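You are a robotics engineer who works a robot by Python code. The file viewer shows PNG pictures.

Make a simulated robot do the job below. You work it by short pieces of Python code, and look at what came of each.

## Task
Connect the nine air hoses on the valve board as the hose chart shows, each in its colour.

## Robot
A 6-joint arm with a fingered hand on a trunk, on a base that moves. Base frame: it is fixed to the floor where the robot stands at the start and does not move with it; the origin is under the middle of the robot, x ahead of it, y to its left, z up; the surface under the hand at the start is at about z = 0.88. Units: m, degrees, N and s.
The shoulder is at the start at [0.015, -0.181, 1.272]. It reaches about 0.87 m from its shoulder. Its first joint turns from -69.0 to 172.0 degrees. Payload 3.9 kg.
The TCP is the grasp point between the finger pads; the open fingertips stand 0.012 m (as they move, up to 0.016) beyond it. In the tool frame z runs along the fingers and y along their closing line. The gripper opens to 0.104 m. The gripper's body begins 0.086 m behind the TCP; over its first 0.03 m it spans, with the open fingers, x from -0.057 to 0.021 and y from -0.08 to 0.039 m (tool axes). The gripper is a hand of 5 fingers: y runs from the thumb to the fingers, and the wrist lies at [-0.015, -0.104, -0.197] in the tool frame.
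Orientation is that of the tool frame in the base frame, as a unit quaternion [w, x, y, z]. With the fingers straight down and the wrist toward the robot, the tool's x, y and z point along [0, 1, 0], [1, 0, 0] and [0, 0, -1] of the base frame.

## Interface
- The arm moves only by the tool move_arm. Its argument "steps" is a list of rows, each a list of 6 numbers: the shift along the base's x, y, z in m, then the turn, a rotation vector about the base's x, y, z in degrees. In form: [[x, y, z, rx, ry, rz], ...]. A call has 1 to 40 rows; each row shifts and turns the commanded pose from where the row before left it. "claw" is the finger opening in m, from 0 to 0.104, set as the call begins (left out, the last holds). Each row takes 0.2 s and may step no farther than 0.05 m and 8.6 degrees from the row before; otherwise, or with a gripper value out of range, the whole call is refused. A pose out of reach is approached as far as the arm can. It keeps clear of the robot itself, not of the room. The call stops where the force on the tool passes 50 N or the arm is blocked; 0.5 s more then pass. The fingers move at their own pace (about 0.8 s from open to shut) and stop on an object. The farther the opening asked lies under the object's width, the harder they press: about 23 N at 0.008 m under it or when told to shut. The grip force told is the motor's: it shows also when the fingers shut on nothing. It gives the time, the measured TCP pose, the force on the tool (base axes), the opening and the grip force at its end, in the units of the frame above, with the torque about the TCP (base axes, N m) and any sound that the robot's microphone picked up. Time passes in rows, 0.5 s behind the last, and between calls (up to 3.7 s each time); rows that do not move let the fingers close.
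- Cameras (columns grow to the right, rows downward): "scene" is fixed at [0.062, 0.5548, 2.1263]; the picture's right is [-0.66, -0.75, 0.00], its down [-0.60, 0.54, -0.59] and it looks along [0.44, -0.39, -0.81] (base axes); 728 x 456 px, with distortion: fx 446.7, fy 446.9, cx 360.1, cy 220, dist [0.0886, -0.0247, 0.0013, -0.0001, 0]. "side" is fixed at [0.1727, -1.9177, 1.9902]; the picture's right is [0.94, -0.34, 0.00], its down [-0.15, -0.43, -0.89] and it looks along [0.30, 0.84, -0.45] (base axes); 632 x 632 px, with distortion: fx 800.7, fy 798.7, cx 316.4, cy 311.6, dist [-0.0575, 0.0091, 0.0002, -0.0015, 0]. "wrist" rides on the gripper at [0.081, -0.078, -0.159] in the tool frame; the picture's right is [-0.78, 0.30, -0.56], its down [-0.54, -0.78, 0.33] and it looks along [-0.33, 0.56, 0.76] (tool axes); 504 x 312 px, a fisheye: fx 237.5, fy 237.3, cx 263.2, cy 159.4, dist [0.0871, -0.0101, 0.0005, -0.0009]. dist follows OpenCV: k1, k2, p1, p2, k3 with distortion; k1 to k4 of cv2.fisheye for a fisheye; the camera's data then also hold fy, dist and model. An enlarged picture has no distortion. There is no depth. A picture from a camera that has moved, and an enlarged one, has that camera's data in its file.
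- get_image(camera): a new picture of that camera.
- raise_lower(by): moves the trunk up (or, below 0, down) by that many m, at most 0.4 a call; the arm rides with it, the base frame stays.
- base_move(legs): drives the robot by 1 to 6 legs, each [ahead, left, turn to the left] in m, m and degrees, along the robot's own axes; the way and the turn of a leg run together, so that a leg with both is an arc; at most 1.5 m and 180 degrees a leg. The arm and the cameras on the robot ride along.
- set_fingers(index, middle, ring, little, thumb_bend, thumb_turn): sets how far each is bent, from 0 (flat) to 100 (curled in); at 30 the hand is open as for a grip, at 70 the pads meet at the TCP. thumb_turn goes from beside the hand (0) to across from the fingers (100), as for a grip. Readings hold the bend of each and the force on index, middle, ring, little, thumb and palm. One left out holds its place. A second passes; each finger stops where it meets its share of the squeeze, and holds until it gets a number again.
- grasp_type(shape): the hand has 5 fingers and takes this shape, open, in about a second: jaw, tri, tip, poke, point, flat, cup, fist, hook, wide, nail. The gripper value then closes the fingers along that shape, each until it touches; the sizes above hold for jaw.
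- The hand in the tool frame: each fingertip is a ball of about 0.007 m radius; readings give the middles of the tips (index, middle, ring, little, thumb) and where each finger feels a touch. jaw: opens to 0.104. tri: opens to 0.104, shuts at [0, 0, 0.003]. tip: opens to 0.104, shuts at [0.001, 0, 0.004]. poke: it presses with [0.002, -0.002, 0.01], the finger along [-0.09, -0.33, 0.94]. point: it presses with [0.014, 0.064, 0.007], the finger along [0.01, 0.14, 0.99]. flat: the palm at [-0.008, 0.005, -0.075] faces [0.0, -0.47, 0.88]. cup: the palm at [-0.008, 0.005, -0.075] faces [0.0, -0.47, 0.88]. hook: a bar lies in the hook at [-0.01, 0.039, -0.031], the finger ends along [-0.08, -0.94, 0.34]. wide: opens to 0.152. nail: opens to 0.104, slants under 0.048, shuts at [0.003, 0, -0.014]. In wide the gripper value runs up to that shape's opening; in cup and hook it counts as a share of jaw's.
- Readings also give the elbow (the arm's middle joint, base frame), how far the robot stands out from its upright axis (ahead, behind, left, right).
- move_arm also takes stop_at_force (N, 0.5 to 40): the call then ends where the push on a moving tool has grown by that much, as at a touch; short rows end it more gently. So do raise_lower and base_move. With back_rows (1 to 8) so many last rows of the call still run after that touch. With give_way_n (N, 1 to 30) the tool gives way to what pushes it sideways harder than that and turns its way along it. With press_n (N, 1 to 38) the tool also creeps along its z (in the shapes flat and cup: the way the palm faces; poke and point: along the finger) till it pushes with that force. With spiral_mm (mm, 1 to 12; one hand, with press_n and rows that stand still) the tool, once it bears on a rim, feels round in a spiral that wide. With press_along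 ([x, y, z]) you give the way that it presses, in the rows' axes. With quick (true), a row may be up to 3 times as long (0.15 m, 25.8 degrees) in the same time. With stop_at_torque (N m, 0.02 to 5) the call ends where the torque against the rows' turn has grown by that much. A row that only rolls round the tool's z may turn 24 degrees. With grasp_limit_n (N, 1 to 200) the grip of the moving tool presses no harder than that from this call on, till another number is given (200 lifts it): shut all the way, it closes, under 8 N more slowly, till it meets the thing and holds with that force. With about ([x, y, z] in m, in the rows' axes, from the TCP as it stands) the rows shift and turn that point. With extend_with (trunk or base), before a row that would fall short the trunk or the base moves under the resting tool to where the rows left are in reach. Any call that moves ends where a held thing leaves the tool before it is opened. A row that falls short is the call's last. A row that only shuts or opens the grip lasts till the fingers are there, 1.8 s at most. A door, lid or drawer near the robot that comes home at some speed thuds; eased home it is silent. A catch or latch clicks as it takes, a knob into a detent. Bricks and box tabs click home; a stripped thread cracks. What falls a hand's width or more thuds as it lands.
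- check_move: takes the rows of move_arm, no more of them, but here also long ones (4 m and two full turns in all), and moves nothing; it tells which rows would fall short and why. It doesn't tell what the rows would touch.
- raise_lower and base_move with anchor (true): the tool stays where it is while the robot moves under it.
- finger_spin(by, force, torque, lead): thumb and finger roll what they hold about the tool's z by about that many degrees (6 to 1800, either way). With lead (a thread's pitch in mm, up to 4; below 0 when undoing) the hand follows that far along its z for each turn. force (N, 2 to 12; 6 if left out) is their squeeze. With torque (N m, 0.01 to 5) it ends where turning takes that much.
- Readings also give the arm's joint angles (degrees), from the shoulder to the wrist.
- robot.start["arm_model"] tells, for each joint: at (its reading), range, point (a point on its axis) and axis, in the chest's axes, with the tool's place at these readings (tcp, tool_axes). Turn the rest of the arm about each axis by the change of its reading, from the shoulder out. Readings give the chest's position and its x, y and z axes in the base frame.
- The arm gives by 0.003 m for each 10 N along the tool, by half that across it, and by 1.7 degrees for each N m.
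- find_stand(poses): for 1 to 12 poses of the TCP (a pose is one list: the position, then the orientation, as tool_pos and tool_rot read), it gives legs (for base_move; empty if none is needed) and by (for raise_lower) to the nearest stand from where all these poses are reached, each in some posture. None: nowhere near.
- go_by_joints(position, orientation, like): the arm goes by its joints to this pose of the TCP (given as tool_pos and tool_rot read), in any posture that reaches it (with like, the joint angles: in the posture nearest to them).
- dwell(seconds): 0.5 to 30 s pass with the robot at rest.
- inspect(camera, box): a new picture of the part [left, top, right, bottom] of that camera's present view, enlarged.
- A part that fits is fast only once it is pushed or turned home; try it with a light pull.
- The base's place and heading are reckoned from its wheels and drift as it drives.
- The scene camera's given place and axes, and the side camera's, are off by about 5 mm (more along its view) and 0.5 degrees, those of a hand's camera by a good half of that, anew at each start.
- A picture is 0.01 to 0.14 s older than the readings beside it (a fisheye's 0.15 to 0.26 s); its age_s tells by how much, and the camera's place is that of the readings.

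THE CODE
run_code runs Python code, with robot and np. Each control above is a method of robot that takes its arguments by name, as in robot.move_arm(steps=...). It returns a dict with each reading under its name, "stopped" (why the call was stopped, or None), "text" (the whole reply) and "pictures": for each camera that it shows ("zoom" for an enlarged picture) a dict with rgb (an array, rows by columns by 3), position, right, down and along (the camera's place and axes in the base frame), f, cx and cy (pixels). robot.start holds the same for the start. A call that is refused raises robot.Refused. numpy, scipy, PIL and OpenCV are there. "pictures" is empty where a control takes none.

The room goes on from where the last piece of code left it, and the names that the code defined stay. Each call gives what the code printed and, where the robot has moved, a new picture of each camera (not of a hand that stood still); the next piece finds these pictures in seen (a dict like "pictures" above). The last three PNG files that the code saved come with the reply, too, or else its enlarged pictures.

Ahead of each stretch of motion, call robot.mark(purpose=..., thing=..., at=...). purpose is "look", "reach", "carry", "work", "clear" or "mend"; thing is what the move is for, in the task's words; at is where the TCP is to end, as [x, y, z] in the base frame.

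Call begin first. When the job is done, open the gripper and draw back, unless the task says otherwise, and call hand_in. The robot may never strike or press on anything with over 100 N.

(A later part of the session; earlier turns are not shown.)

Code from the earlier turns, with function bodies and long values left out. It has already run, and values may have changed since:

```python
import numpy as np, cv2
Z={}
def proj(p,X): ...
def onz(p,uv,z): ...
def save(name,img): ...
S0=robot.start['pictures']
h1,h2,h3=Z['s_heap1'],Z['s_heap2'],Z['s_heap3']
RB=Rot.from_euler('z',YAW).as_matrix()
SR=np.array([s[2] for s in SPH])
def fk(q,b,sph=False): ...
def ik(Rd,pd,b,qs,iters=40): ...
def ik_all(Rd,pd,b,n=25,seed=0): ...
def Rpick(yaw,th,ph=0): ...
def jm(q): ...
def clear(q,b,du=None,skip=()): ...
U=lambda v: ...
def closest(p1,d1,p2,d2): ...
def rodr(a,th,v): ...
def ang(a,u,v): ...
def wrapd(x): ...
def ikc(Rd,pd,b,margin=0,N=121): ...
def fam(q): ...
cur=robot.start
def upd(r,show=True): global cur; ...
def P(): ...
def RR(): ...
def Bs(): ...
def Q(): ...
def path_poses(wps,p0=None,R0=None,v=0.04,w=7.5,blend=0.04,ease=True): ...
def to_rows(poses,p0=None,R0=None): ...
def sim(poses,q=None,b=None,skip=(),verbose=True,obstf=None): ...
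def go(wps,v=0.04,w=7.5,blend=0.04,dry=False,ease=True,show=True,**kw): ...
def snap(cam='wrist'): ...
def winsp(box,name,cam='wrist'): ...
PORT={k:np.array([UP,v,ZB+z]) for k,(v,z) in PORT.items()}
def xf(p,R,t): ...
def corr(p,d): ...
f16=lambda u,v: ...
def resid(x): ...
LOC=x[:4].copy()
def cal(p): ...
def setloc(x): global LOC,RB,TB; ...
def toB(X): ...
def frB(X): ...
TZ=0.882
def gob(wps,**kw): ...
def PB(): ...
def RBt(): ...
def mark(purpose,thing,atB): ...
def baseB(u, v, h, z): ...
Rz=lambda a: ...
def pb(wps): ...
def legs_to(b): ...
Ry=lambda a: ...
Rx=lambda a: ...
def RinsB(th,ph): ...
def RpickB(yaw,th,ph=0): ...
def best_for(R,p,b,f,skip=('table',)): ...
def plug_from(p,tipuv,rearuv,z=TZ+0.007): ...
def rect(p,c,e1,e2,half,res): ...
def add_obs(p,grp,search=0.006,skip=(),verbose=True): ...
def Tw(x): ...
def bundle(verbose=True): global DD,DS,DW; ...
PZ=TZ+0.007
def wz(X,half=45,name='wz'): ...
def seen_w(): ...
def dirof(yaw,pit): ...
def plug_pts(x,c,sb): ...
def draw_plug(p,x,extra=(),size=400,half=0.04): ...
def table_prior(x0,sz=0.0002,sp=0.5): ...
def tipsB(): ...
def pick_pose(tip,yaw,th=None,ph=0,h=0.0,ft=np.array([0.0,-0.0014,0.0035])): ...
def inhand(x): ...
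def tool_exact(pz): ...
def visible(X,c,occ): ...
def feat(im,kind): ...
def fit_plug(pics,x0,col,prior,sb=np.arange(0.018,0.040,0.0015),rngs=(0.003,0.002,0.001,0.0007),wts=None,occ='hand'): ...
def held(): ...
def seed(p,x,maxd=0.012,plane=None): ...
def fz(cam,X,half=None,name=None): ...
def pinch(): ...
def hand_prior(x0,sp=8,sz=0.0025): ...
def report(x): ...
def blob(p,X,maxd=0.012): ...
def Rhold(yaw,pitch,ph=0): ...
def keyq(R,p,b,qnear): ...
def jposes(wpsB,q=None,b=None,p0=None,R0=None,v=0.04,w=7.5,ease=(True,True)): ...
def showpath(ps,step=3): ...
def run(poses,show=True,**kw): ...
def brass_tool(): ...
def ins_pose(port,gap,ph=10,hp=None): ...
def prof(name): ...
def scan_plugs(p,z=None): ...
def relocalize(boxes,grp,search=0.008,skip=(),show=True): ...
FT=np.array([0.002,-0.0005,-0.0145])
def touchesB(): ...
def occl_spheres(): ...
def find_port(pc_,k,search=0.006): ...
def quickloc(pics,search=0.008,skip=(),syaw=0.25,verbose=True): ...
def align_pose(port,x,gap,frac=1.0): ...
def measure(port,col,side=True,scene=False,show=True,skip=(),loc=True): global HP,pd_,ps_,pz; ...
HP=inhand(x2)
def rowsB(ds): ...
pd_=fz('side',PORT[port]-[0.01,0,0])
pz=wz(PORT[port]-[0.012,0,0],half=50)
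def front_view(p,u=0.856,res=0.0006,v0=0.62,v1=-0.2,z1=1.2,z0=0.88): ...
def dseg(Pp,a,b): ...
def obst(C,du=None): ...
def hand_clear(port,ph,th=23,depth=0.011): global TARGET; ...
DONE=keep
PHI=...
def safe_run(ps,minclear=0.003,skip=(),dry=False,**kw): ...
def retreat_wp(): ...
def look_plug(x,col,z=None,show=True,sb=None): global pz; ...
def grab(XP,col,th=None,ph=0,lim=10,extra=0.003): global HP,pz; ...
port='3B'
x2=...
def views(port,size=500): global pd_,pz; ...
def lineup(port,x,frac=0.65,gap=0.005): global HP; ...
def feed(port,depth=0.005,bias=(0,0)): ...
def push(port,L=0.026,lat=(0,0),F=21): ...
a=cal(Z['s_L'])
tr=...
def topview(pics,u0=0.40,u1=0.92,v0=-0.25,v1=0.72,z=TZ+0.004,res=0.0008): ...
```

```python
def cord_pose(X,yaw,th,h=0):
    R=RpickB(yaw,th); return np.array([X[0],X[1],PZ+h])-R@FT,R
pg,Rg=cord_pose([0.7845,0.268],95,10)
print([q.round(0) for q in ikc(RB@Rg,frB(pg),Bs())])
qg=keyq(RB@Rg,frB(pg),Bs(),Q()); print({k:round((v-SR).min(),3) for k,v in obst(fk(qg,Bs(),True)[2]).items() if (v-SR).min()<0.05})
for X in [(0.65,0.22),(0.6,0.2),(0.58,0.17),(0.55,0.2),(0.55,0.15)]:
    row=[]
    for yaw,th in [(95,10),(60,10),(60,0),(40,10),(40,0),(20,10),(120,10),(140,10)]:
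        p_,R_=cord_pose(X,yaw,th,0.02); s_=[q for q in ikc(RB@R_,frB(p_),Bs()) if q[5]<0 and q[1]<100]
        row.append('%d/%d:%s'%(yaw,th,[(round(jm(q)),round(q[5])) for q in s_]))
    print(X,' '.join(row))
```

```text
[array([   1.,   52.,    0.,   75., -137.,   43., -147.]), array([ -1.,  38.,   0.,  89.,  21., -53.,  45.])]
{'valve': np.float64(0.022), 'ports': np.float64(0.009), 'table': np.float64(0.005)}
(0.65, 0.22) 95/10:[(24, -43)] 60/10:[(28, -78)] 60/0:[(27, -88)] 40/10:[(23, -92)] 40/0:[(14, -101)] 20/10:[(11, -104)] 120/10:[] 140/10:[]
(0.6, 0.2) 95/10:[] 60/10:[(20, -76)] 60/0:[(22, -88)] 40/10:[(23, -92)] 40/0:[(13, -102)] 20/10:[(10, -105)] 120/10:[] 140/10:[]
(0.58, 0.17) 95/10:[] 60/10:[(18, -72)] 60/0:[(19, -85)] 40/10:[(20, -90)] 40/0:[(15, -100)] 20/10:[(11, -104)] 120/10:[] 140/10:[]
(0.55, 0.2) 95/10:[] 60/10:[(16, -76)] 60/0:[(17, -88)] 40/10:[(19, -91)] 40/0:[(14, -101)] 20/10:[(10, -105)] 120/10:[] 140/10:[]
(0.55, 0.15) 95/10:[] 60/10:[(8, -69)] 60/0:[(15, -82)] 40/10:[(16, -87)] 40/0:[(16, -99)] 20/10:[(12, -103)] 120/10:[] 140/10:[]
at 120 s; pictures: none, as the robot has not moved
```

```python
TARGET=None
mark('clear','black hose in 3B',retreat_wp()[-1][0])
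upd(robot.move_arm(steps=rowsB([[-0.002,0,0]]),claw=0.022))
p,R=cord_pose([0.7835,0.268],95,10,0.028)
mark('reach','tube of the black hose that lies under the STOP cylinder',p-[0,0,0.028])
ps=jposes(retreat_wp()+[([0.76,0.24,0.975],RpickB(50,18)),(p,R)],v=0.04,w=8)
if safe_run(ps,skip=('plugs',),minclear=0.0):
    pz=wz([0.79,0.27,TZ+0.003],half=60); im=topview([cal(pz)],0.73,0.87,0.2,0.35,TZ+0.003,0.0002); save('o1.png',im); print(tipsB()[[0,4]])
```

```text
t 121.3 p [0.8283, 0.0932, 0.9274] F [0.8, 0.0, 0.2] T [0.0, 0.02, -0.01] gap 0.0226 grip 0.1 q [24.3, 23.7, 0.0, 58.2, -31.8, -95.5, 131.6] | stop: None ["joints allow a turn about the tool's z of: [50.0, -280.0]"]
  sim 16 rows ok True margin 9 maxstep 11 q [ -2.  41.   0.  94.  23. -56.  47.] {'board': (0.029, 0, 28), 'chart': (0.043, 0, 28), 'valve': (0.023, 15, 16), 'reg': (0.022, 0, 28), 'ports': (0.011, 15, 17), 'table': (0.033, 15, 15)}
    (0.82,0.17,0.94) (0.77,0.18,0.98) (0.77,0.20,0.99) (0.76,0.25,0.97) (0.76,0.28,0.94) (0.78,0.27,0.90)
t 125.7 p [0.7969, 0.2025, 0.8996] F [0.2, -0.3, 0.1] T [-0.01, -0.03, -0.07] gap 0.022 grip 0.1 q [-1.5, 40.2, 0.0, 93.1, 22.0, -56.7, 46.4] | stop: None ["joints allow a turn about the tool's z of: [130.0, -100.0]"]
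[[0.8042 0.2702 0.9158]
 [0.7679 0.2663 0.9158]]
at 126 s; pictures: scene, wrist, side, o1.png
```

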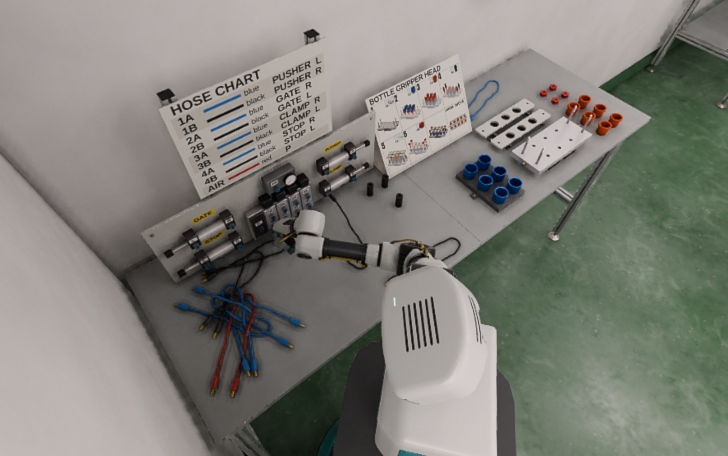

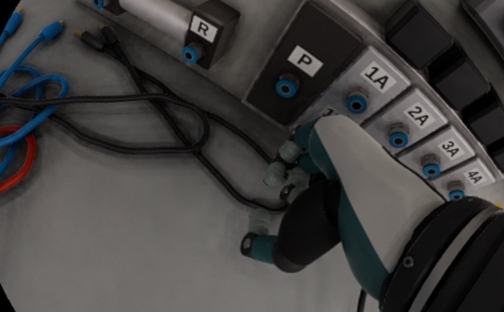

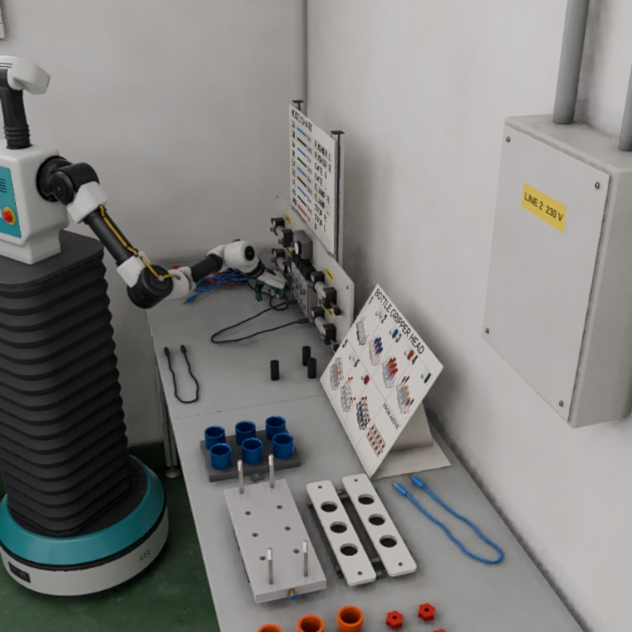

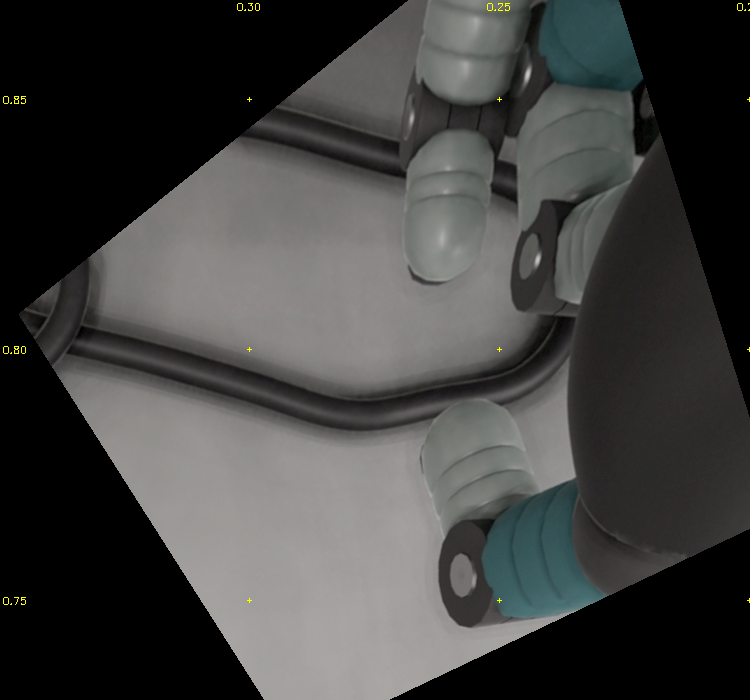

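```python
p,R=cord_pose([0.7878,0.268],98,10,-0.003)
gob([(p+[0,0,0.015],R),(p,R)],v=0.007,blend=0.003,stop_at_force=3); print(tipsB()[[0,4]],touchesB())
upd(robot.move_arm(steps=[[0]*6]*3,claw=0.0,grasp_limit_n=5,press_n=3,press_along=[0,0,-1])); print(touchesB(),cur['finger forces'])
pz=wz([0.79,0.27,TZ+0.003],half=45)
```

```text
t 127.5 p [0.7984, 0.2034, 0.8727] F [-1.0, -0.7, 2.1] T [0.02, 0.08, 0.02] gap 0.0221 grip 0.2 q [-0.2, 37.7, 0.0, 88.0, 22.8, -52.5, 40.5] | stop: None ['touch: [[0.001, 0.0178, -0.0068], -, -, -, [-0.0019, -0.0206, -0.0085]]', "joints allow a turn about the tool's z of: [120.0, -90.0]"]
[[0.8055 0.272  0.8889]
 [0.7694 0.2666 0.8889]] [array([0.8053, 0.2718, 0.8815]), None, None, None, array([0.7676, 0.2635, 0.8827])]
t 128.6 p [0.7994, 0.2041, 0.8731] F [0.0, -0.9, 3.8] T [-0.01, 0.05, 0.03] gap 0.0028 grip 0.1 q [-0.2, 37.6, 0.0, 87.9, 22.7, -52.4, 40.5] | stop: None ['mean force: [0.09, 0.14, 3.04]', 'touch: [[0.0009, 0.0072, -0.0072], -, -, -, [-0.0012, -0.0049, -0.0064]]', "joints allow a turn about the tool's z of: [120.0, -90.0]"]
[array([0.7957, 0.271 , 0.8823]), None, None, None, array([0.784 , 0.2674, 0.8811])] [2.1, 0.1, 0.1, 0.0, 2.0, 0.0]
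at 129 s; pictures: scene, wrist, side, 199_zoom.png
```

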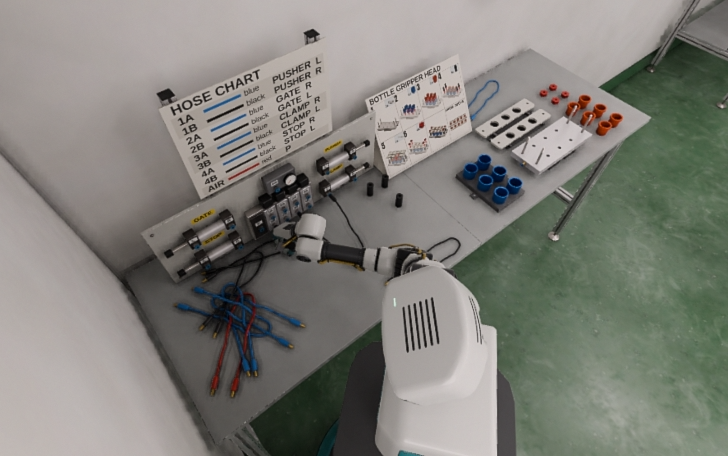

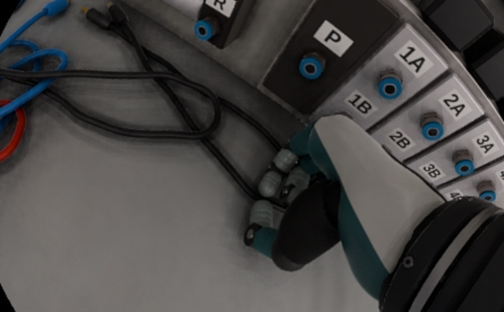

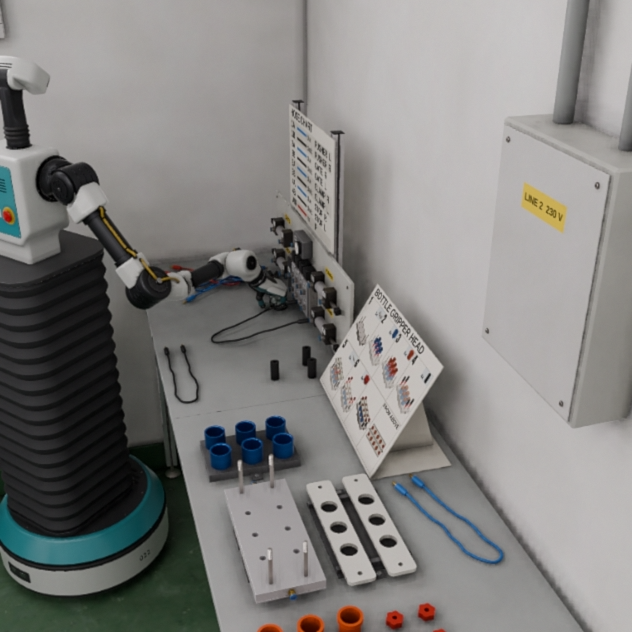

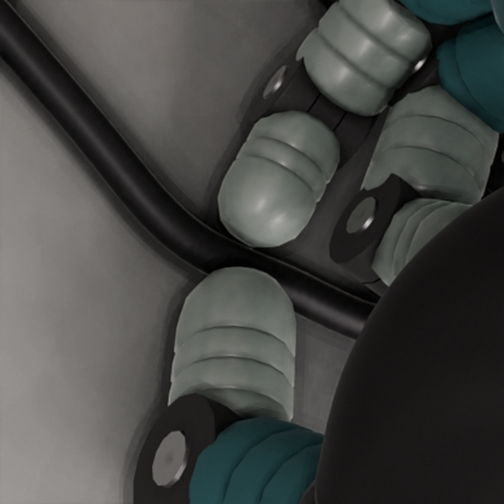

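```python
upd(robot.move_arm(steps=[[0]*6]*3,claw=0.0,grasp_limit_n=6)); print(touchesB(),cur['finger forces'])
mark('work','black hose drawn out from under the STOP cylinder',cord_pose([0.56,0.17],55,8,0.012)[0])
ps=jposes([cord_pose([0.76,0.262],92,10,0.002),cord_pose([0.66,0.225],70,8,0.004),cord_pose([0.56,0.175],52,8,0.008)],v=0.025,w=6)
safe_run(ps,skip=('table',)); print(touchesB(),cur['finger forces'])
```

```text
t 129.7 p [0.7994, 0.204, 0.8732] F [-0.5, 0.4, 3.7] T [-0.01, 0.02, 0.02] gap 0.0001 grip 6.0 q [-0.2, 37.7, 0.0, 87.9, 22.8, -52.4, 40.5] | stop: None ['mean force: [-0.33, -0.38, 3.91]', 'touch: [[0.0036, 0.0047, -0.0075], -, -, -, [-0.001, -0.0048, -0.0063]]', "joints allow a turn about the tool's z of: [120.0, -90.0]"]
[array([0.7929, 0.2731, 0.8831]), None, None, None, array([0.7841, 0.2676, 0.8811])] [0.4, 0.1, 0.0, 0.1, 3.1, 0.1]
  sim 11 rows ok True margin 19 maxstep 10 q [-39.  30.   0. 125. -16. -81. 104.] {'valve': (0.03, 0, 16), 'ports': (0.016, 0, 16), 'plugs': (0.025, 0, 11)}
    (0.75,0.26,0.88) (0.68,0.23,0.88) (0.62,0.20,0.88) (0.56,0.17,0.88)
t 132.3 p [0.5632, 0.1233, 0.8788] F [-0.6, 0.4, 0.7] T [0.0, -0.02, -0.02] gap 0.0 grip 3.0 q [-39.1, 28.7, 0.0, 124.7, -16.3, -80.6, 103.4] | stop: None ["joints allow a turn about the tool's z of: [50.0, -40.0]"]
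[] [0.0, 0.0, 0.0, 0.0, 0.0, 0.0]
at 132 s; pictures: scene, wrist, side
```

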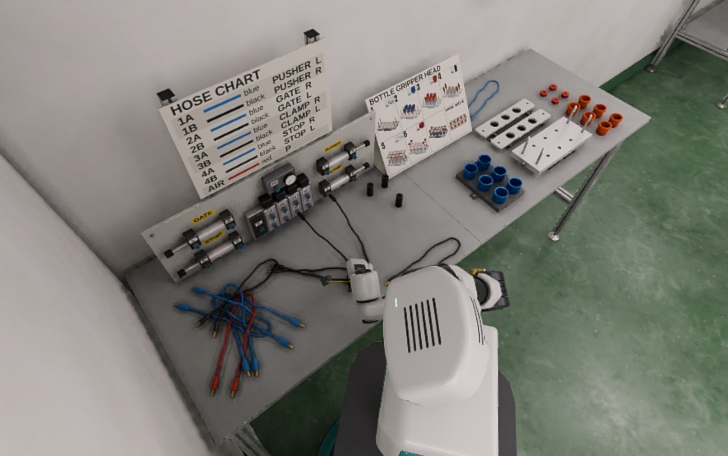

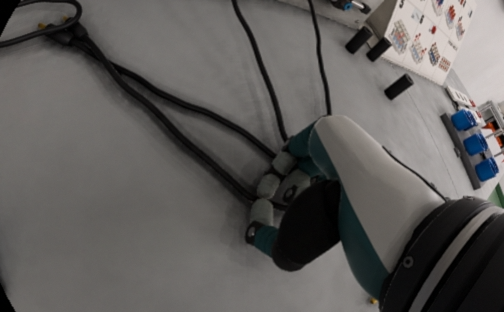

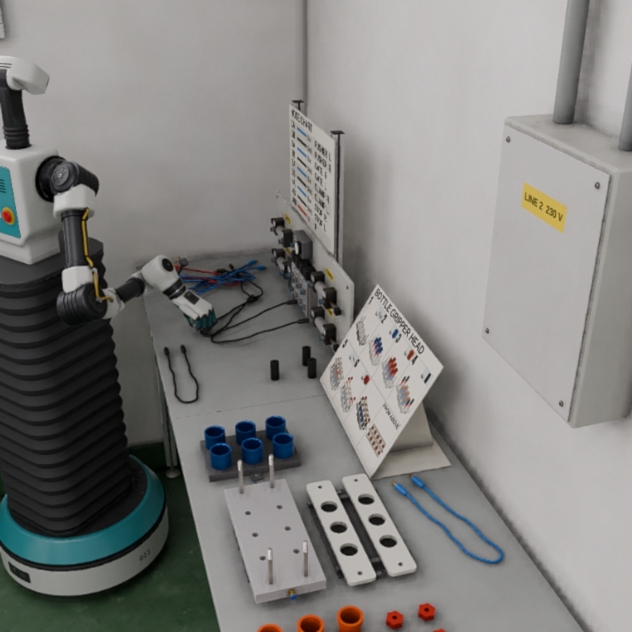

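```python
a=cal(fz('scene',[0.72,0.38,PZ],name='s_t')); b=cal(fz('side',[0.70,0.3,PZ],name='d_t')); pw=winsp([0,0,120,100],'w_t'); pw['loc']=LOC.copy()
save('o1.png',topview([cal(seen['scene']),a],v0=0.0,res=0.0006))
save('o2.png',np.hstack([(255*(pw['rgb']/255.)**0.6),(255*(cv2.resize(b['rgb'],(504,504))/255.)**0.7)]))
```

```text
at 133 s; pictures: o1.png, o2.png
```

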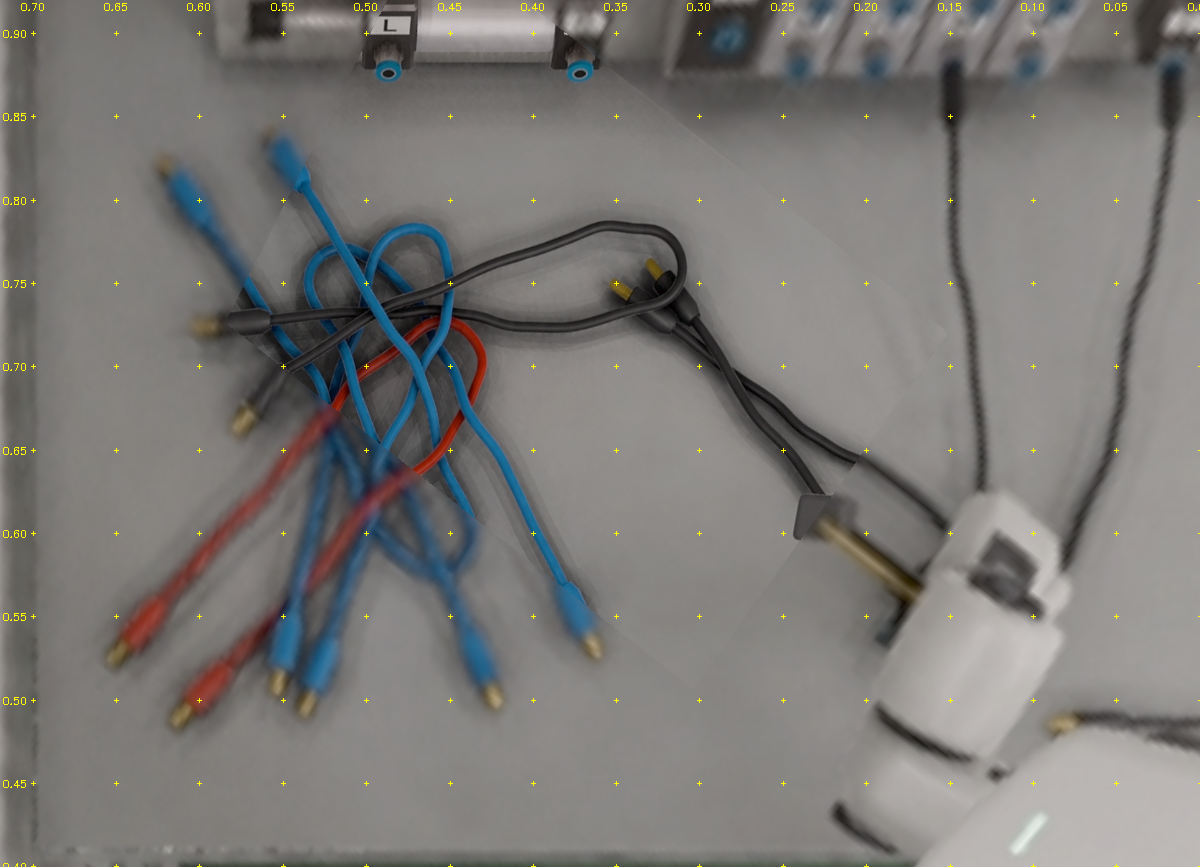

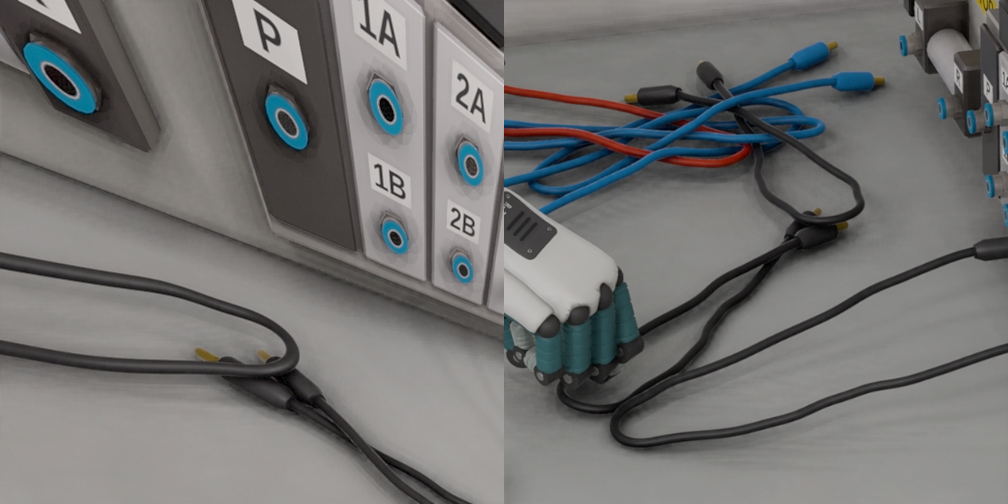

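```python
ps=jposes([cord_pose([0.565,0.18],48,12,0.08),cord_pose([0.585,0.20],45,20,0.19)],v=0.025,w=6)
mark('work','black hose lifted so its crossed plugs come apart',toB(ps[-1][0]))
safe_run(ps,skip=('table',)); print(touchesB(),cur['finger forces'])
b=cal(fz('side',[0.64,0.25,0.96],name='d_t'))
```

```text
Traceback (most recent call last):
  File "code93", line 2, in <module>
    ps=jposes([cord_pose([0.565,0.18],48,12,0.08),cord_pose([0.585,0.20],45,20,0.19)],v=0.025,w=6)
  File "code57", line 14, in jposes
    Rl=Rl if R is None else R; qs.append(keyq(Rl,p,b,qs[-1]))
                                         ~~~~^^^^^^^^^^^^^^^
  File "code57", line 7, in keyq
    if not ok: raise RuntimeError('no IK at %s'%toB(p))
               ^^^^^^^^^^^^^^^^^^^^^^^^^^^^^^^^^^^^^^^^
RuntimeError: no IK at [0.5875 0.2018 1.0647]
at 133 s; pictures: none, as the robot has not moved
```

```python
def feas(p,R,b=None):
    s_=[q for q in ikc(RB@R,frB(p),Bs() if b is None else b) if q[5]<0 and q[1]<100]
    return max(s_,key=jm) if s_ else None
for X,h in [((0.6,0.2),0.1),((0.62,0.22),0.15),((0.65,0.23),0.18),((0.68,0.25),0.2)]:
    print(X,h,' '.join('%d/%d/%d:%s'%(yaw,th,ph,'-' if q is None else round(jm(q))) for yaw in (40,60,80) for th in (0,15,30) for ph in (0,) for q in [feas(np.array([X[0],X[1],PZ+h-0.014]),RpickB(yaw,th,ph))]))
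```

```text
(0.6, 0.2) 0.1 40/0/0:- 40/15/0:8 40/30/0:8 60/0/0:8 60/15/0:- 60/30/0:- 80/0/0:- 80/15/0:- 80/30/0:-
(0.62, 0.22) 0.15 40/0/0:- 40/15/0:4 40/30/0:- 60/0/0:5 60/15/0:- 60/30/0:- 80/0/0:- 80/15/0:- 80/30/0:-
(0.65, 0.23) 0.18 40/0/0:- 40/15/0:0 40/30/0:- 60/0/0:5 60/15/0:- 60/30/0:- 80/0/0:- 80/15/0:- 80/30/0:-
(0.68, 0.25) 0.2 40/0/0:- 40/15/0:- 40/30/0:- 60/0/0:- 60/15/0:- 60/30/0:- 80/0/0:- 80/15/0:- 80/30/0:-
at 133 s; pictures: none, as the robot has not moved
```

```python
def insq(k,b,th=23):
    R_=RinsB(th,PHI[k]); return feas(PORT[k]+[0.002,0,0]-R_@FT,R_,b)
for st_ in [(0.08,0.30,35),(0.08,0.25,35),(0.08,0.25,28),(0.05,0.25,38),(0.06,0.2,40),(0.0,0.25,35)]:
    b=baseB(*st_,1.346); q=insq('4B',b)
    print(st_,'4B',None if q is None else q.round(0),'now',(lambda q:None if q is None else round(jm(q)))(feas(PB(),RBt(),b)),' '.join('%d/%d:%s'%(yaw,th,'-' if q is None else round(jm(q))) for yaw in (45,60) for th in (10,25,40) for q in [feas(np.array([0.585,0.2,PZ+0.18]),RpickB(yaw,th),b)]))
```

```text
(0.08, 0.3, 35) 4B [ 33.  34.   0.  56.  16. -77. 121.] now 29 45/10:- 45/25:4 45/40:2 60/10:2 60/25:- 60/40:-
(0.08, 0.25, 35) 4B [ 37.  29.   0.  55.  10. -78. 123.] now 28 45/10:- 45/25:11 45/40:6 60/10:2 60/25:5 60/40:2
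(0.08, 0.25, 28) 4B [ 46.  19.   0.  43.   2. -74. 119.] now 20 45/10:8 45/25:15 45/40:10 60/10:9 60/25:11 60/40:6
(0.05, 0.25, 38) 4B [ 43.  31.   0.  42.  11. -73. 121.] now 31 45/10:- 45/25:9 45/40:8 60/10:1 60/25:7 60/40:-
(0.06, 0.2, 40) 4B [ 39.  29.   0.  49.   9. -77. 126.] now 27 45/10:- 45/25:10 45/40:11 60/10:2 60/25:10 60/40:6
(0.0, 0.25, 35) 4B None now 33 45/10:3 45/25:13 45/40:18 60/10:7 60/25:18 60/40:15
at 133 s; pictures: none, as the robot has not moved
```

```python
mark('work','black hose lifted so its crossed plugs come apart',cord_pose([0.58,0.195],45,24,0.19)[0])
upd(robot.base_move(legs=legs_to(baseB(0.075,0.25,29,0)),anchor=True)); print(PB(),toB([Bs()[0],Bs()[1],0]),Bs()[2]+LOC[2])
ps=jposes([cord_pose([0.565,0.18],48,15,0.08),cord_pose([0.58,0.195],45,24,0.19)],v=0.025,w=6)
safe_run(ps,skip=('table',)); print(touchesB(),cur['finger forces'])
b=cal(fz('side',[0.64,0.25,0.96],name='d_t'))
```

```text
t 135.1 p [0.5645, 0.1261, 0.8782] F [0.0, 0.0, 0.0] T [-0.01, 0.01, 0.01] gap 0.0 grip 3.0 q [-11.2, 2.9, 0.0, 111.2, -29.7, -80.2, 73.2] | stop: None ['cut short: leg 1']
[0.5603 0.1745 0.8801] [0.0856 0.2682 0.0019] 31.719609908909955
  sim 9 rows ok True margin 10 maxstep 4 q [   3.    4.    0.  134.  -28. -103.   71.] {}
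    (0.57,0.18,0.94) (0.57,0.19,1.01) (0.58,0.20,1.06)
t 137.3 p [0.5878, 0.1462, 1.0599] F [-0.3, 0.0, -1.3] T [-0.01, 0.01, 0.01] gap 0.0 grip 3.1 q [2.7, 2.6, 0.0, 132.9, -29.4, -102.7, 70.0] | stop: None ["joints allow a turn about the tool's z of: [20.0, -50.0]"]
[] [0.1, 0.1, 0.0, 0.1, 0.0, 0.0]
at 137 s; pictures: scene, wrist, side, 211_zoom.png
```

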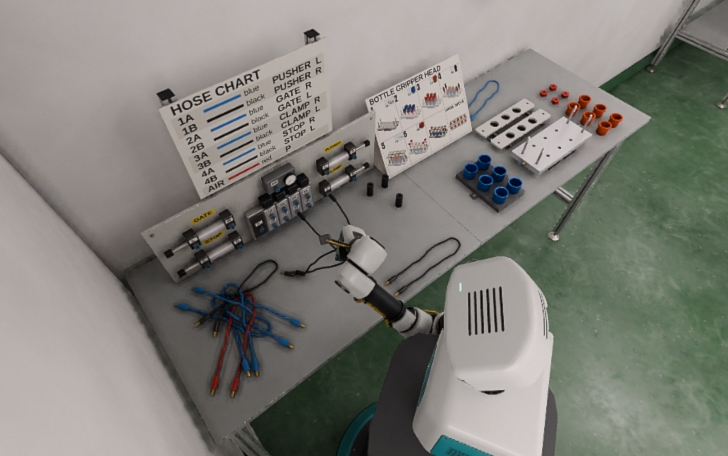

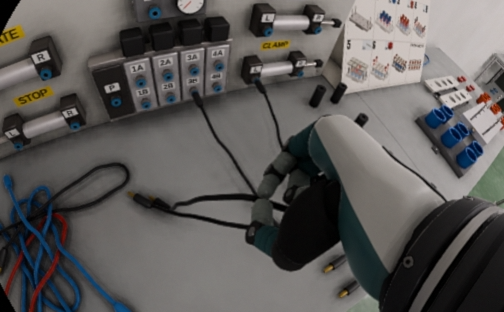

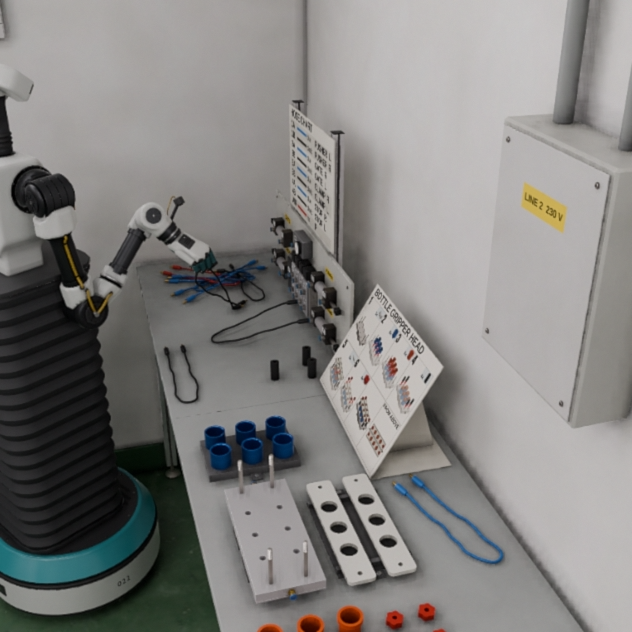

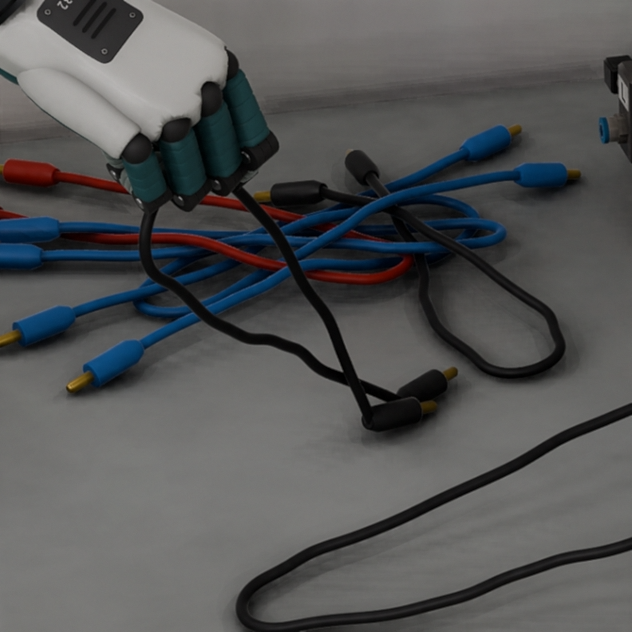

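```python
print('upper',onz(b,(368,420),PZ),onz(b,(437,407),PZ),'lower',onz(b,(400,393),PZ),onz(b,(456,371),PZ),'grip',tipsB()[[0,4]].mean(0))
for X,h in [((0.61,0.28),0.25),((0.62,0.30),0.26),((0.60,0.30),0.24),((0.63,0.29),0.27)]:
    print(X,h,' '.join('%d/%d:%s'%(yaw,th,'-' if q is None else round(jm(q))) for yaw in (45,60,75) for th in (15,25,40) for q in [feas(np.array([X[0],X[1],PZ+h-0.014]),RpickB(yaw,th))]))
pw=winsp([110,160,270,260],'w_t')
```

```text
upper [0.6659 0.2765 0.889 ] [0.7025 0.2812 0.889 ] lower [0.6876 0.3023 0.889 ] [0.7205 0.3194 0.889 ] grip [0.5775 0.1963 1.0756]
(0.61, 0.28) 0.25 45/15:5 45/25:10 45/40:9 60/15:4 60/25:9 60/40:8 75/15:2 75/25:7 75/40:5
(0.62, 0.3) 0.26 45/15:5 45/25:8 45/40:7 60/15:5 60/25:10 60/40:11 75/15:3 75/25:7 75/40:8
(0.6, 0.3) 0.24 45/15:5 45/25:4 45/40:2 60/15:9 60/25:10 60/40:9 75/15:6 75/25:10 75/40:6
(0.63, 0.29) 0.27 45/15:3 45/25:9 45/40:11 60/15:3 60/25:7 60/40:11 75/15:1 75/25:5 75/40:8
at 137 s; pictures: 213_zoom.png
```

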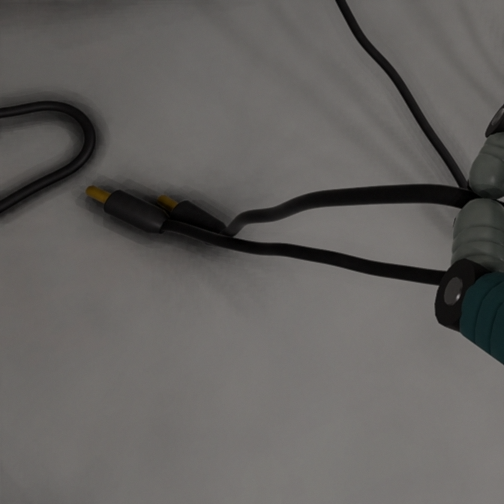

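```python
for end in [((0.495,0.19),30,20),((0.50,0.17),35,20),((0.50,0.15),35,15)]:
    try:
        ps=jposes([cord_pose([0.665,0.18],45,24,0.215),cord_pose([0.60,0.185],40,24,0.17),cord_pose([0.53,0.18],35,22,0.08),cord_pose(end[0],end[1],end[2],0.008)],v=0.028,w=6)
        sim(ps); showpath(ps,2); print(robot.check_move(steps=to_rows(ps))['text'].split('\n')[0])
    except RuntimeError as e: print(e)
```

```text
sim 15 rows ok True margin 10 maxstep 5 q [-19. -13.   0. 114. -49. -75.  97.] {'table': (0.013, 14, 15)}
    (0.59,0.20,1.07) (0.64,0.19,1.08) (0.65,0.19,1.08) (0.60,0.19,1.05) (0.57,0.18,1.01) (0.54,0.18,0.96) (0.51,0.18,0.92) (0.50,0.19,0.88)
would fall short: row 9, 10, 11, 12, 13, 14, 15 (row 9: the arm would meet the robot's body; short by 0.004 m and 0.0 degrees; another posture of the arm reaches the last pose; with extend_with the robot looks for a place from which the rows are in reach)
  sim 15 rows ok True margin 10 maxstep 5 q [-21.  -7.   0. 117. -43. -74.  94.] {'table': (0.013, 14, 15)}
    (0.59,0.20,1.07) (0.64,0.19,1.08) (0.65,0.19,1.08) (0.61,0.19,1.05) (0.57,0.19,1.01) (0.54,0.18,0.97) (0.52,0.17,0.92) (0.50,0.17,0.88)
would fall short: row 9, 10, 11, 12, 13, 14, 15 (row 9: the arm would meet the robot's body; short by 0.01 m and 1.0 degrees; another posture of the arm reaches the last pose; with extend_with the robot looks for a place from which the rows are in reach)
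  sim 15 rows ok True margin 10 maxstep 6 q [-21.  -3.   0. 118. -39. -80.  92.] {'table': (0.013, 14, 15)}
    (0.59,0.20,1.07) (0.64,0.19,1.08) (0.65,0.19,1.08) (0.60,0.19,1.04) (0.57,0.19,1.00) (0.54,0.18,0.96) (0.51,0.17,0.92) (0.50,0.15,0.88)
would fall short: row 9, 10, 11, 12 (row 9: the arm would meet the robot's body; short by 0.016 m and 1.0 degrees; the last pose is in reach with the trunk moved by -0.4 m; with extend_with the robot looks for a place from which the rows are in reach)
at 137 s; pictures: scene, wrist, side
```

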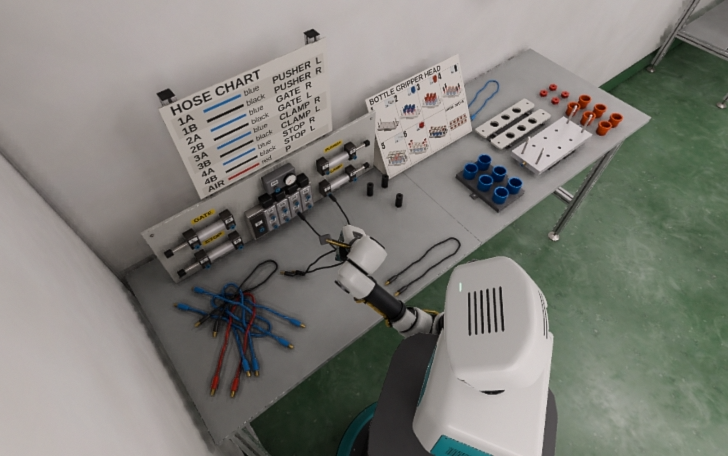

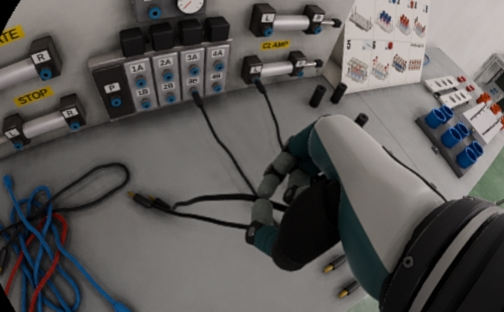

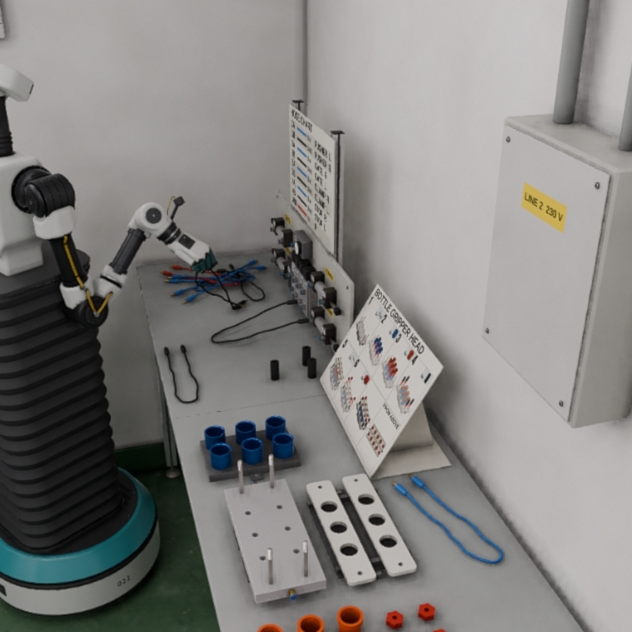

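```python
ps=jposes([cord_pose([0.665,0.175],48,24,0.212)],v=0.025,w=6); safe_run(ps)
b=cal(fz('side',[0.66,0.25,0.94],name='d_t'))
for end in [((0.52,0.15),55,15),((0.53,0.12),50,15),((0.51,0.18),60,15),((0.54,0.10),50,12)]:
    try:
        ps=jposes([cord_pose([0.61,0.16],50,22,0.16),cord_pose([0.5*0.6+0.5*end[0][0],end[0][1]],end[1],20,0.08),cord_pose(end[0],end[1],end[2],0.008)],v=0.028,w=6)
        sim(ps); print(end,robot.check_move(steps=to_rows(ps))['text'].split('\n')[0][:120])
    except RuntimeError as e: print(e)
```

```text
sim 5 rows ok True margin 11 maxstep 5 q [  11.   25.    0.  124.   -6. -104.   81.] {}
    (0.62,0.19,1.07) (0.67,0.18,1.09)
t 138.8 p [0.6727, 0.1229, 1.0888] F [0.8, 0.5, 0.4] T [0.0, -0.01, 0.0] gap 0.0 grip 3.2 q [11.3, 22.6, 0.0, 123.9, -8.3, -104.0, 79.3] | stop: None ["joints allow a turn about the tool's z of: [20.0, -40.0]"]
  sim 11 rows ok True margin 12 maxstep 5 q [-24.   8.   0. 121. -25. -71.  80.] {'table': (0.013, 10, 15)}
((0.52, 0.15), 55, 15) every row is in reach
  sim 11 rows ok True margin 12 maxstep 7 q [-26.  15.   0. 120. -22. -74.  88.] {'table': (0.013, 10, 15)}
((0.53, 0.12), 50, 15) every row is in reach
  sim 11 rows ok True margin 12 maxstep 5 q [-23.   1.   0. 121. -27. -68.  71.] {'table': (0.013, 10, 15)}
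((0.51, 0.18), 60, 15) would fall short: row 11 (row 11: the arm would meet the robot's body; short by 0.003 m and 0.0 degrees; no clear postur
  sim 11 rows ok True margin 12 maxstep 7 q [-25.  20.   0. 119. -18. -76.  89.] {'table': (0.013, 10, 15)}
((0.54, 0.1), 50, 12) every row is in reach
at 140 s; pictures: scene, wrist, side, 220_zoom.png
```

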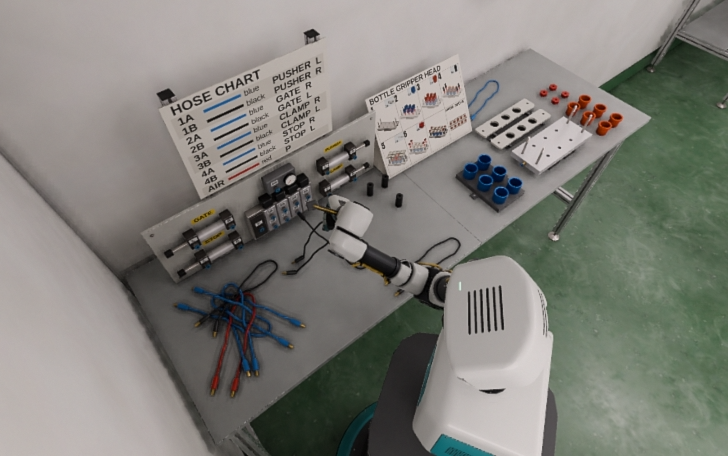

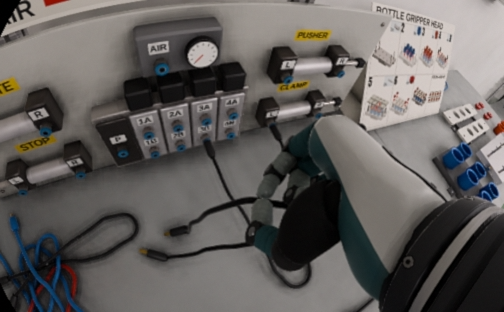

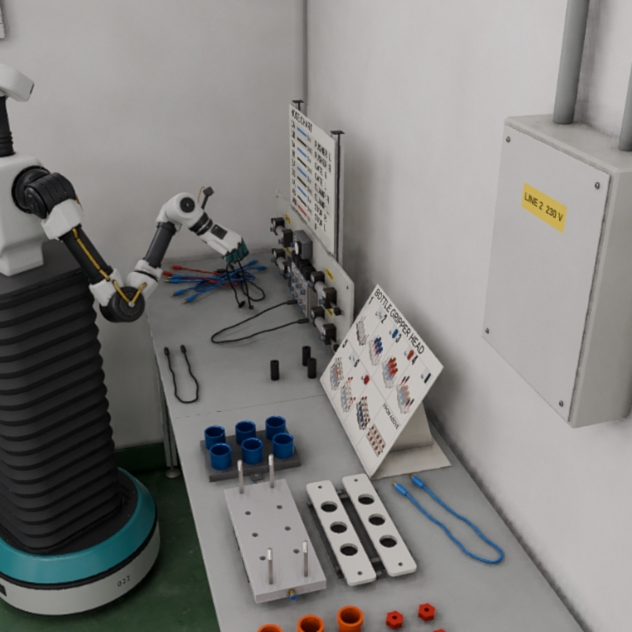

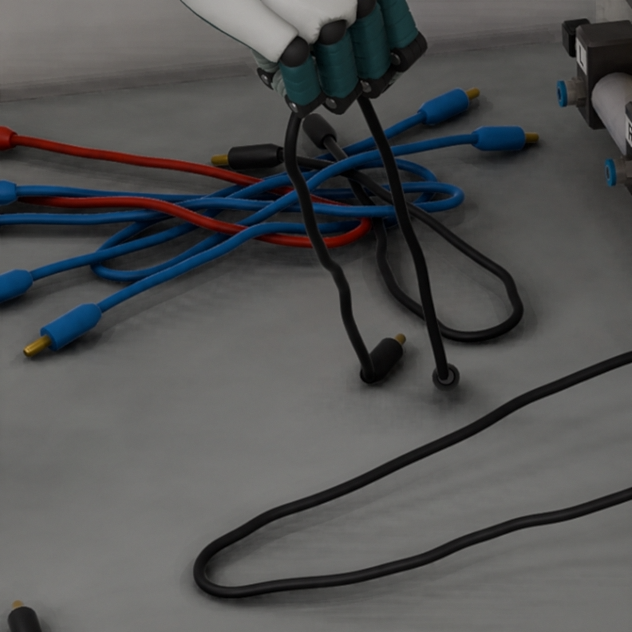

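```python
ps=jposes([cord_pose([0.625,0.15],50,22,0.16),cord_pose([0.585,0.12],52,18,0.08),cord_pose([0.565,0.105],52,12,0.014)],v=0.028,w=6)
mark('carry','black hose laid down with its plugs apart',toB(ps[-1][0]))
if safe_run(ps):
    upd(robot.move_arm(steps=[[0]*6],claw=0.024))
    a=cal(fz('scene',[0.70,0.28,PZ],name='s_t')); FP=scan_plugs(a)
    for f in FP: print(f)
```

```text
sim 10 rows ok True margin 12 maxstep 6 q [-22.  23.   0. 117. -15. -77.  87.] {'table': (0.019, 9, 15)}
    (0.66,0.17,1.08) (0.62,0.15,1.02) (0.59,0.12,0.95) (0.57,0.11,0.89)
t 143.1 p [0.5654, 0.0575, 0.8886] F [0.8, 0.1, -0.7] T [-0.01, 0.01, 0.0] gap 0.0 grip 2.3 q [-21.6, 21.8, 0.0, 117.4, -14.8, -77.3, 86.0] | stop: None ["joints allow a turn about the tool's z of: [50.0, -90.0]"]
t 145.0 p [0.565, 0.0556, 0.8851] F [0.9, -0.8, -0.3] T [-0.02, -0.01, -0.03] gap 0.0242 grip 0.0 q [-21.8, 21.8, 0.0, 117.3, -14.8, -77.0, 86.2] | stop: None ['mean force: [-0.08, -0.04, 0.09]', "joints allow a turn about the tool's z of: [50.0, -80.0]"]
('black', array([  0.6083,   0.1195,   0.889 , 321.8306,   0.    ]), 16, 0.73)
('black', array([ 0.729 ,  0.2981,  0.889 , 66.4853, -0.0002]), 41, 0.73)
('black', array([ 0.7087,  0.3175,  0.889 , 66.5048, -0.0007]), 36, 0.74)
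('black', array([  0.681 ,   0.4284,   0.889 , 209.2167,   0.0013]), 14, 0.73)
at 145 s; pictures: scene, wrist, side, 229_zoom.png
```

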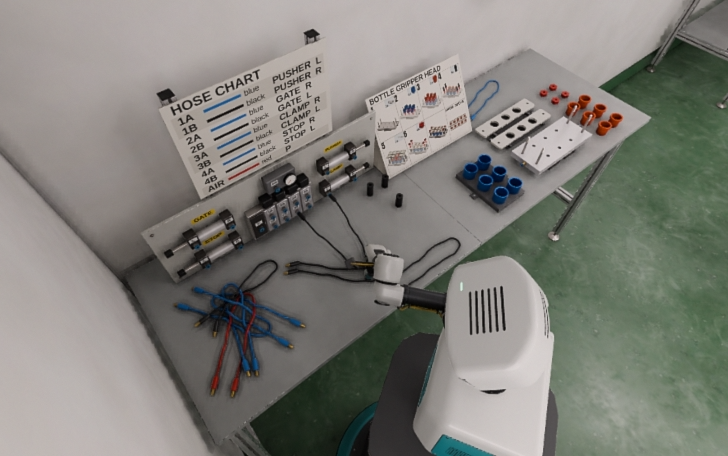

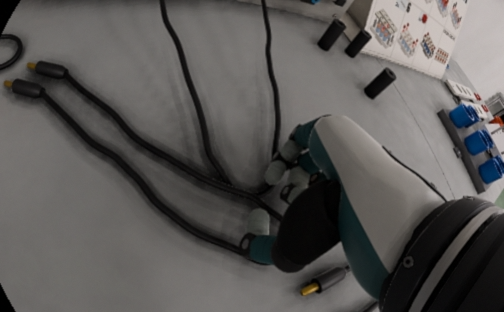

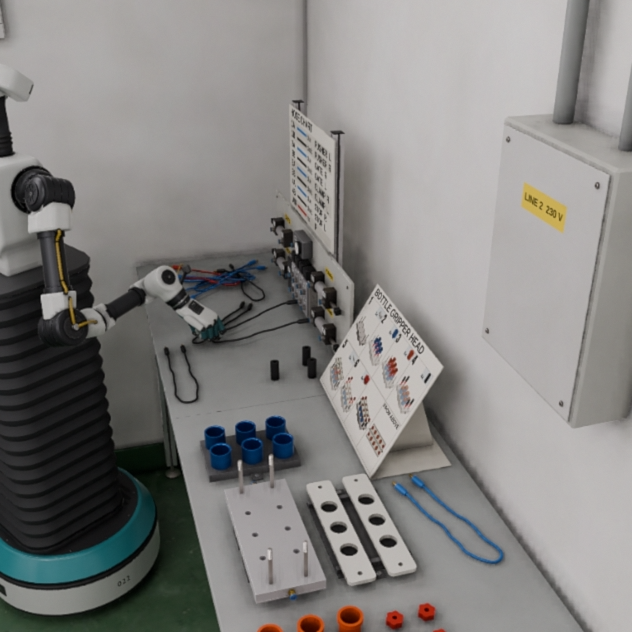

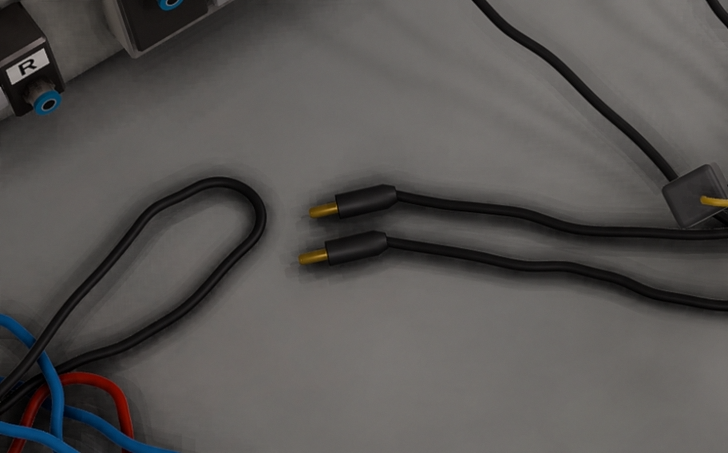

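```python
a=cal(Z['s_t']); cl_=onz(a,(425,247),TZ+0.003); cl2=onz(a,(455,252),TZ+0.003); cr=onz(a,(430,203),TZ+0.003); print(cl_,cl2,cr)
yw=np.degrees(np.arctan2(*(cl_-cl2)[[1,0]])); print(yw)
pc0=cl_+0.003*dirof(yw+90,0)
p,R=cord_pose(pc0,yw,12,0.028)
mark('reach','tube behind the left plug of the black hose',p-[0,0,0.028])
ps=jposes([(PB()+[0.005,0.005,0.035],RBt()),(p+[-0.02,-0.04,0.015],R),(p,R)],v=0.04,w=8)
if safe_run(ps,claw=0.02):
    pl=winsp([120,0,400,110],'loc'); quickloc([pl],0.02,skip=DONE,syaw=1.0)
    pz=wz(cl_,half=60); save('o1.png',topview([cal(pz)],0.62,0.76,0.19,0.34,TZ+0.004,0.0002)); print(tipsB()[[0,4]])
```

```text
[0.6763 0.2599 0.885 ] [0.6641 0.2492 0.885 ] [0.6968 0.2429 0.885 ]
41.35330577841832
  sim 7 rows ok True margin 22 maxstep 9 q [ 16.  -1.   0.  85. -36. -83.  84.] {'table': (0.033, 6, 15)}
    (0.57,0.11,0.91) (0.64,0.18,0.92) (0.68,0.26,0.90)
t 147.5 p [0.6864, 0.2073, 0.9016] F [-0.5, 0.7, 0.1] T [0.01, -0.04, 0.0] gap 0.0198 grip 0.0 q [15.3, -1.7, 0.0, 84.6, -36.6, -82.8, 83.6] | stop: None ["joints allow a turn about the tool's z of: [70.0, -210.0]"]
loc shift [-0.1 -0.7  0.3] -0.01 [('PUSHER L', np.float64(0.1)), ('P', np.float64(0.1)), ('1A', np.float64(0.1)), ('1B', np.float64(0.1)), ('2A', np.float64(0.1)), ('2B', np.float64(0.1)), ('3A', np.float64(0.1)), ('4A', np.float64(0.1)), ('4B', np.float64(0.1))]
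[[0.687  0.2518 0.9182]
 [0.6637 0.2771 0.9195]]
at 148 s; pictures: scene, wrist, side, o1.png
```

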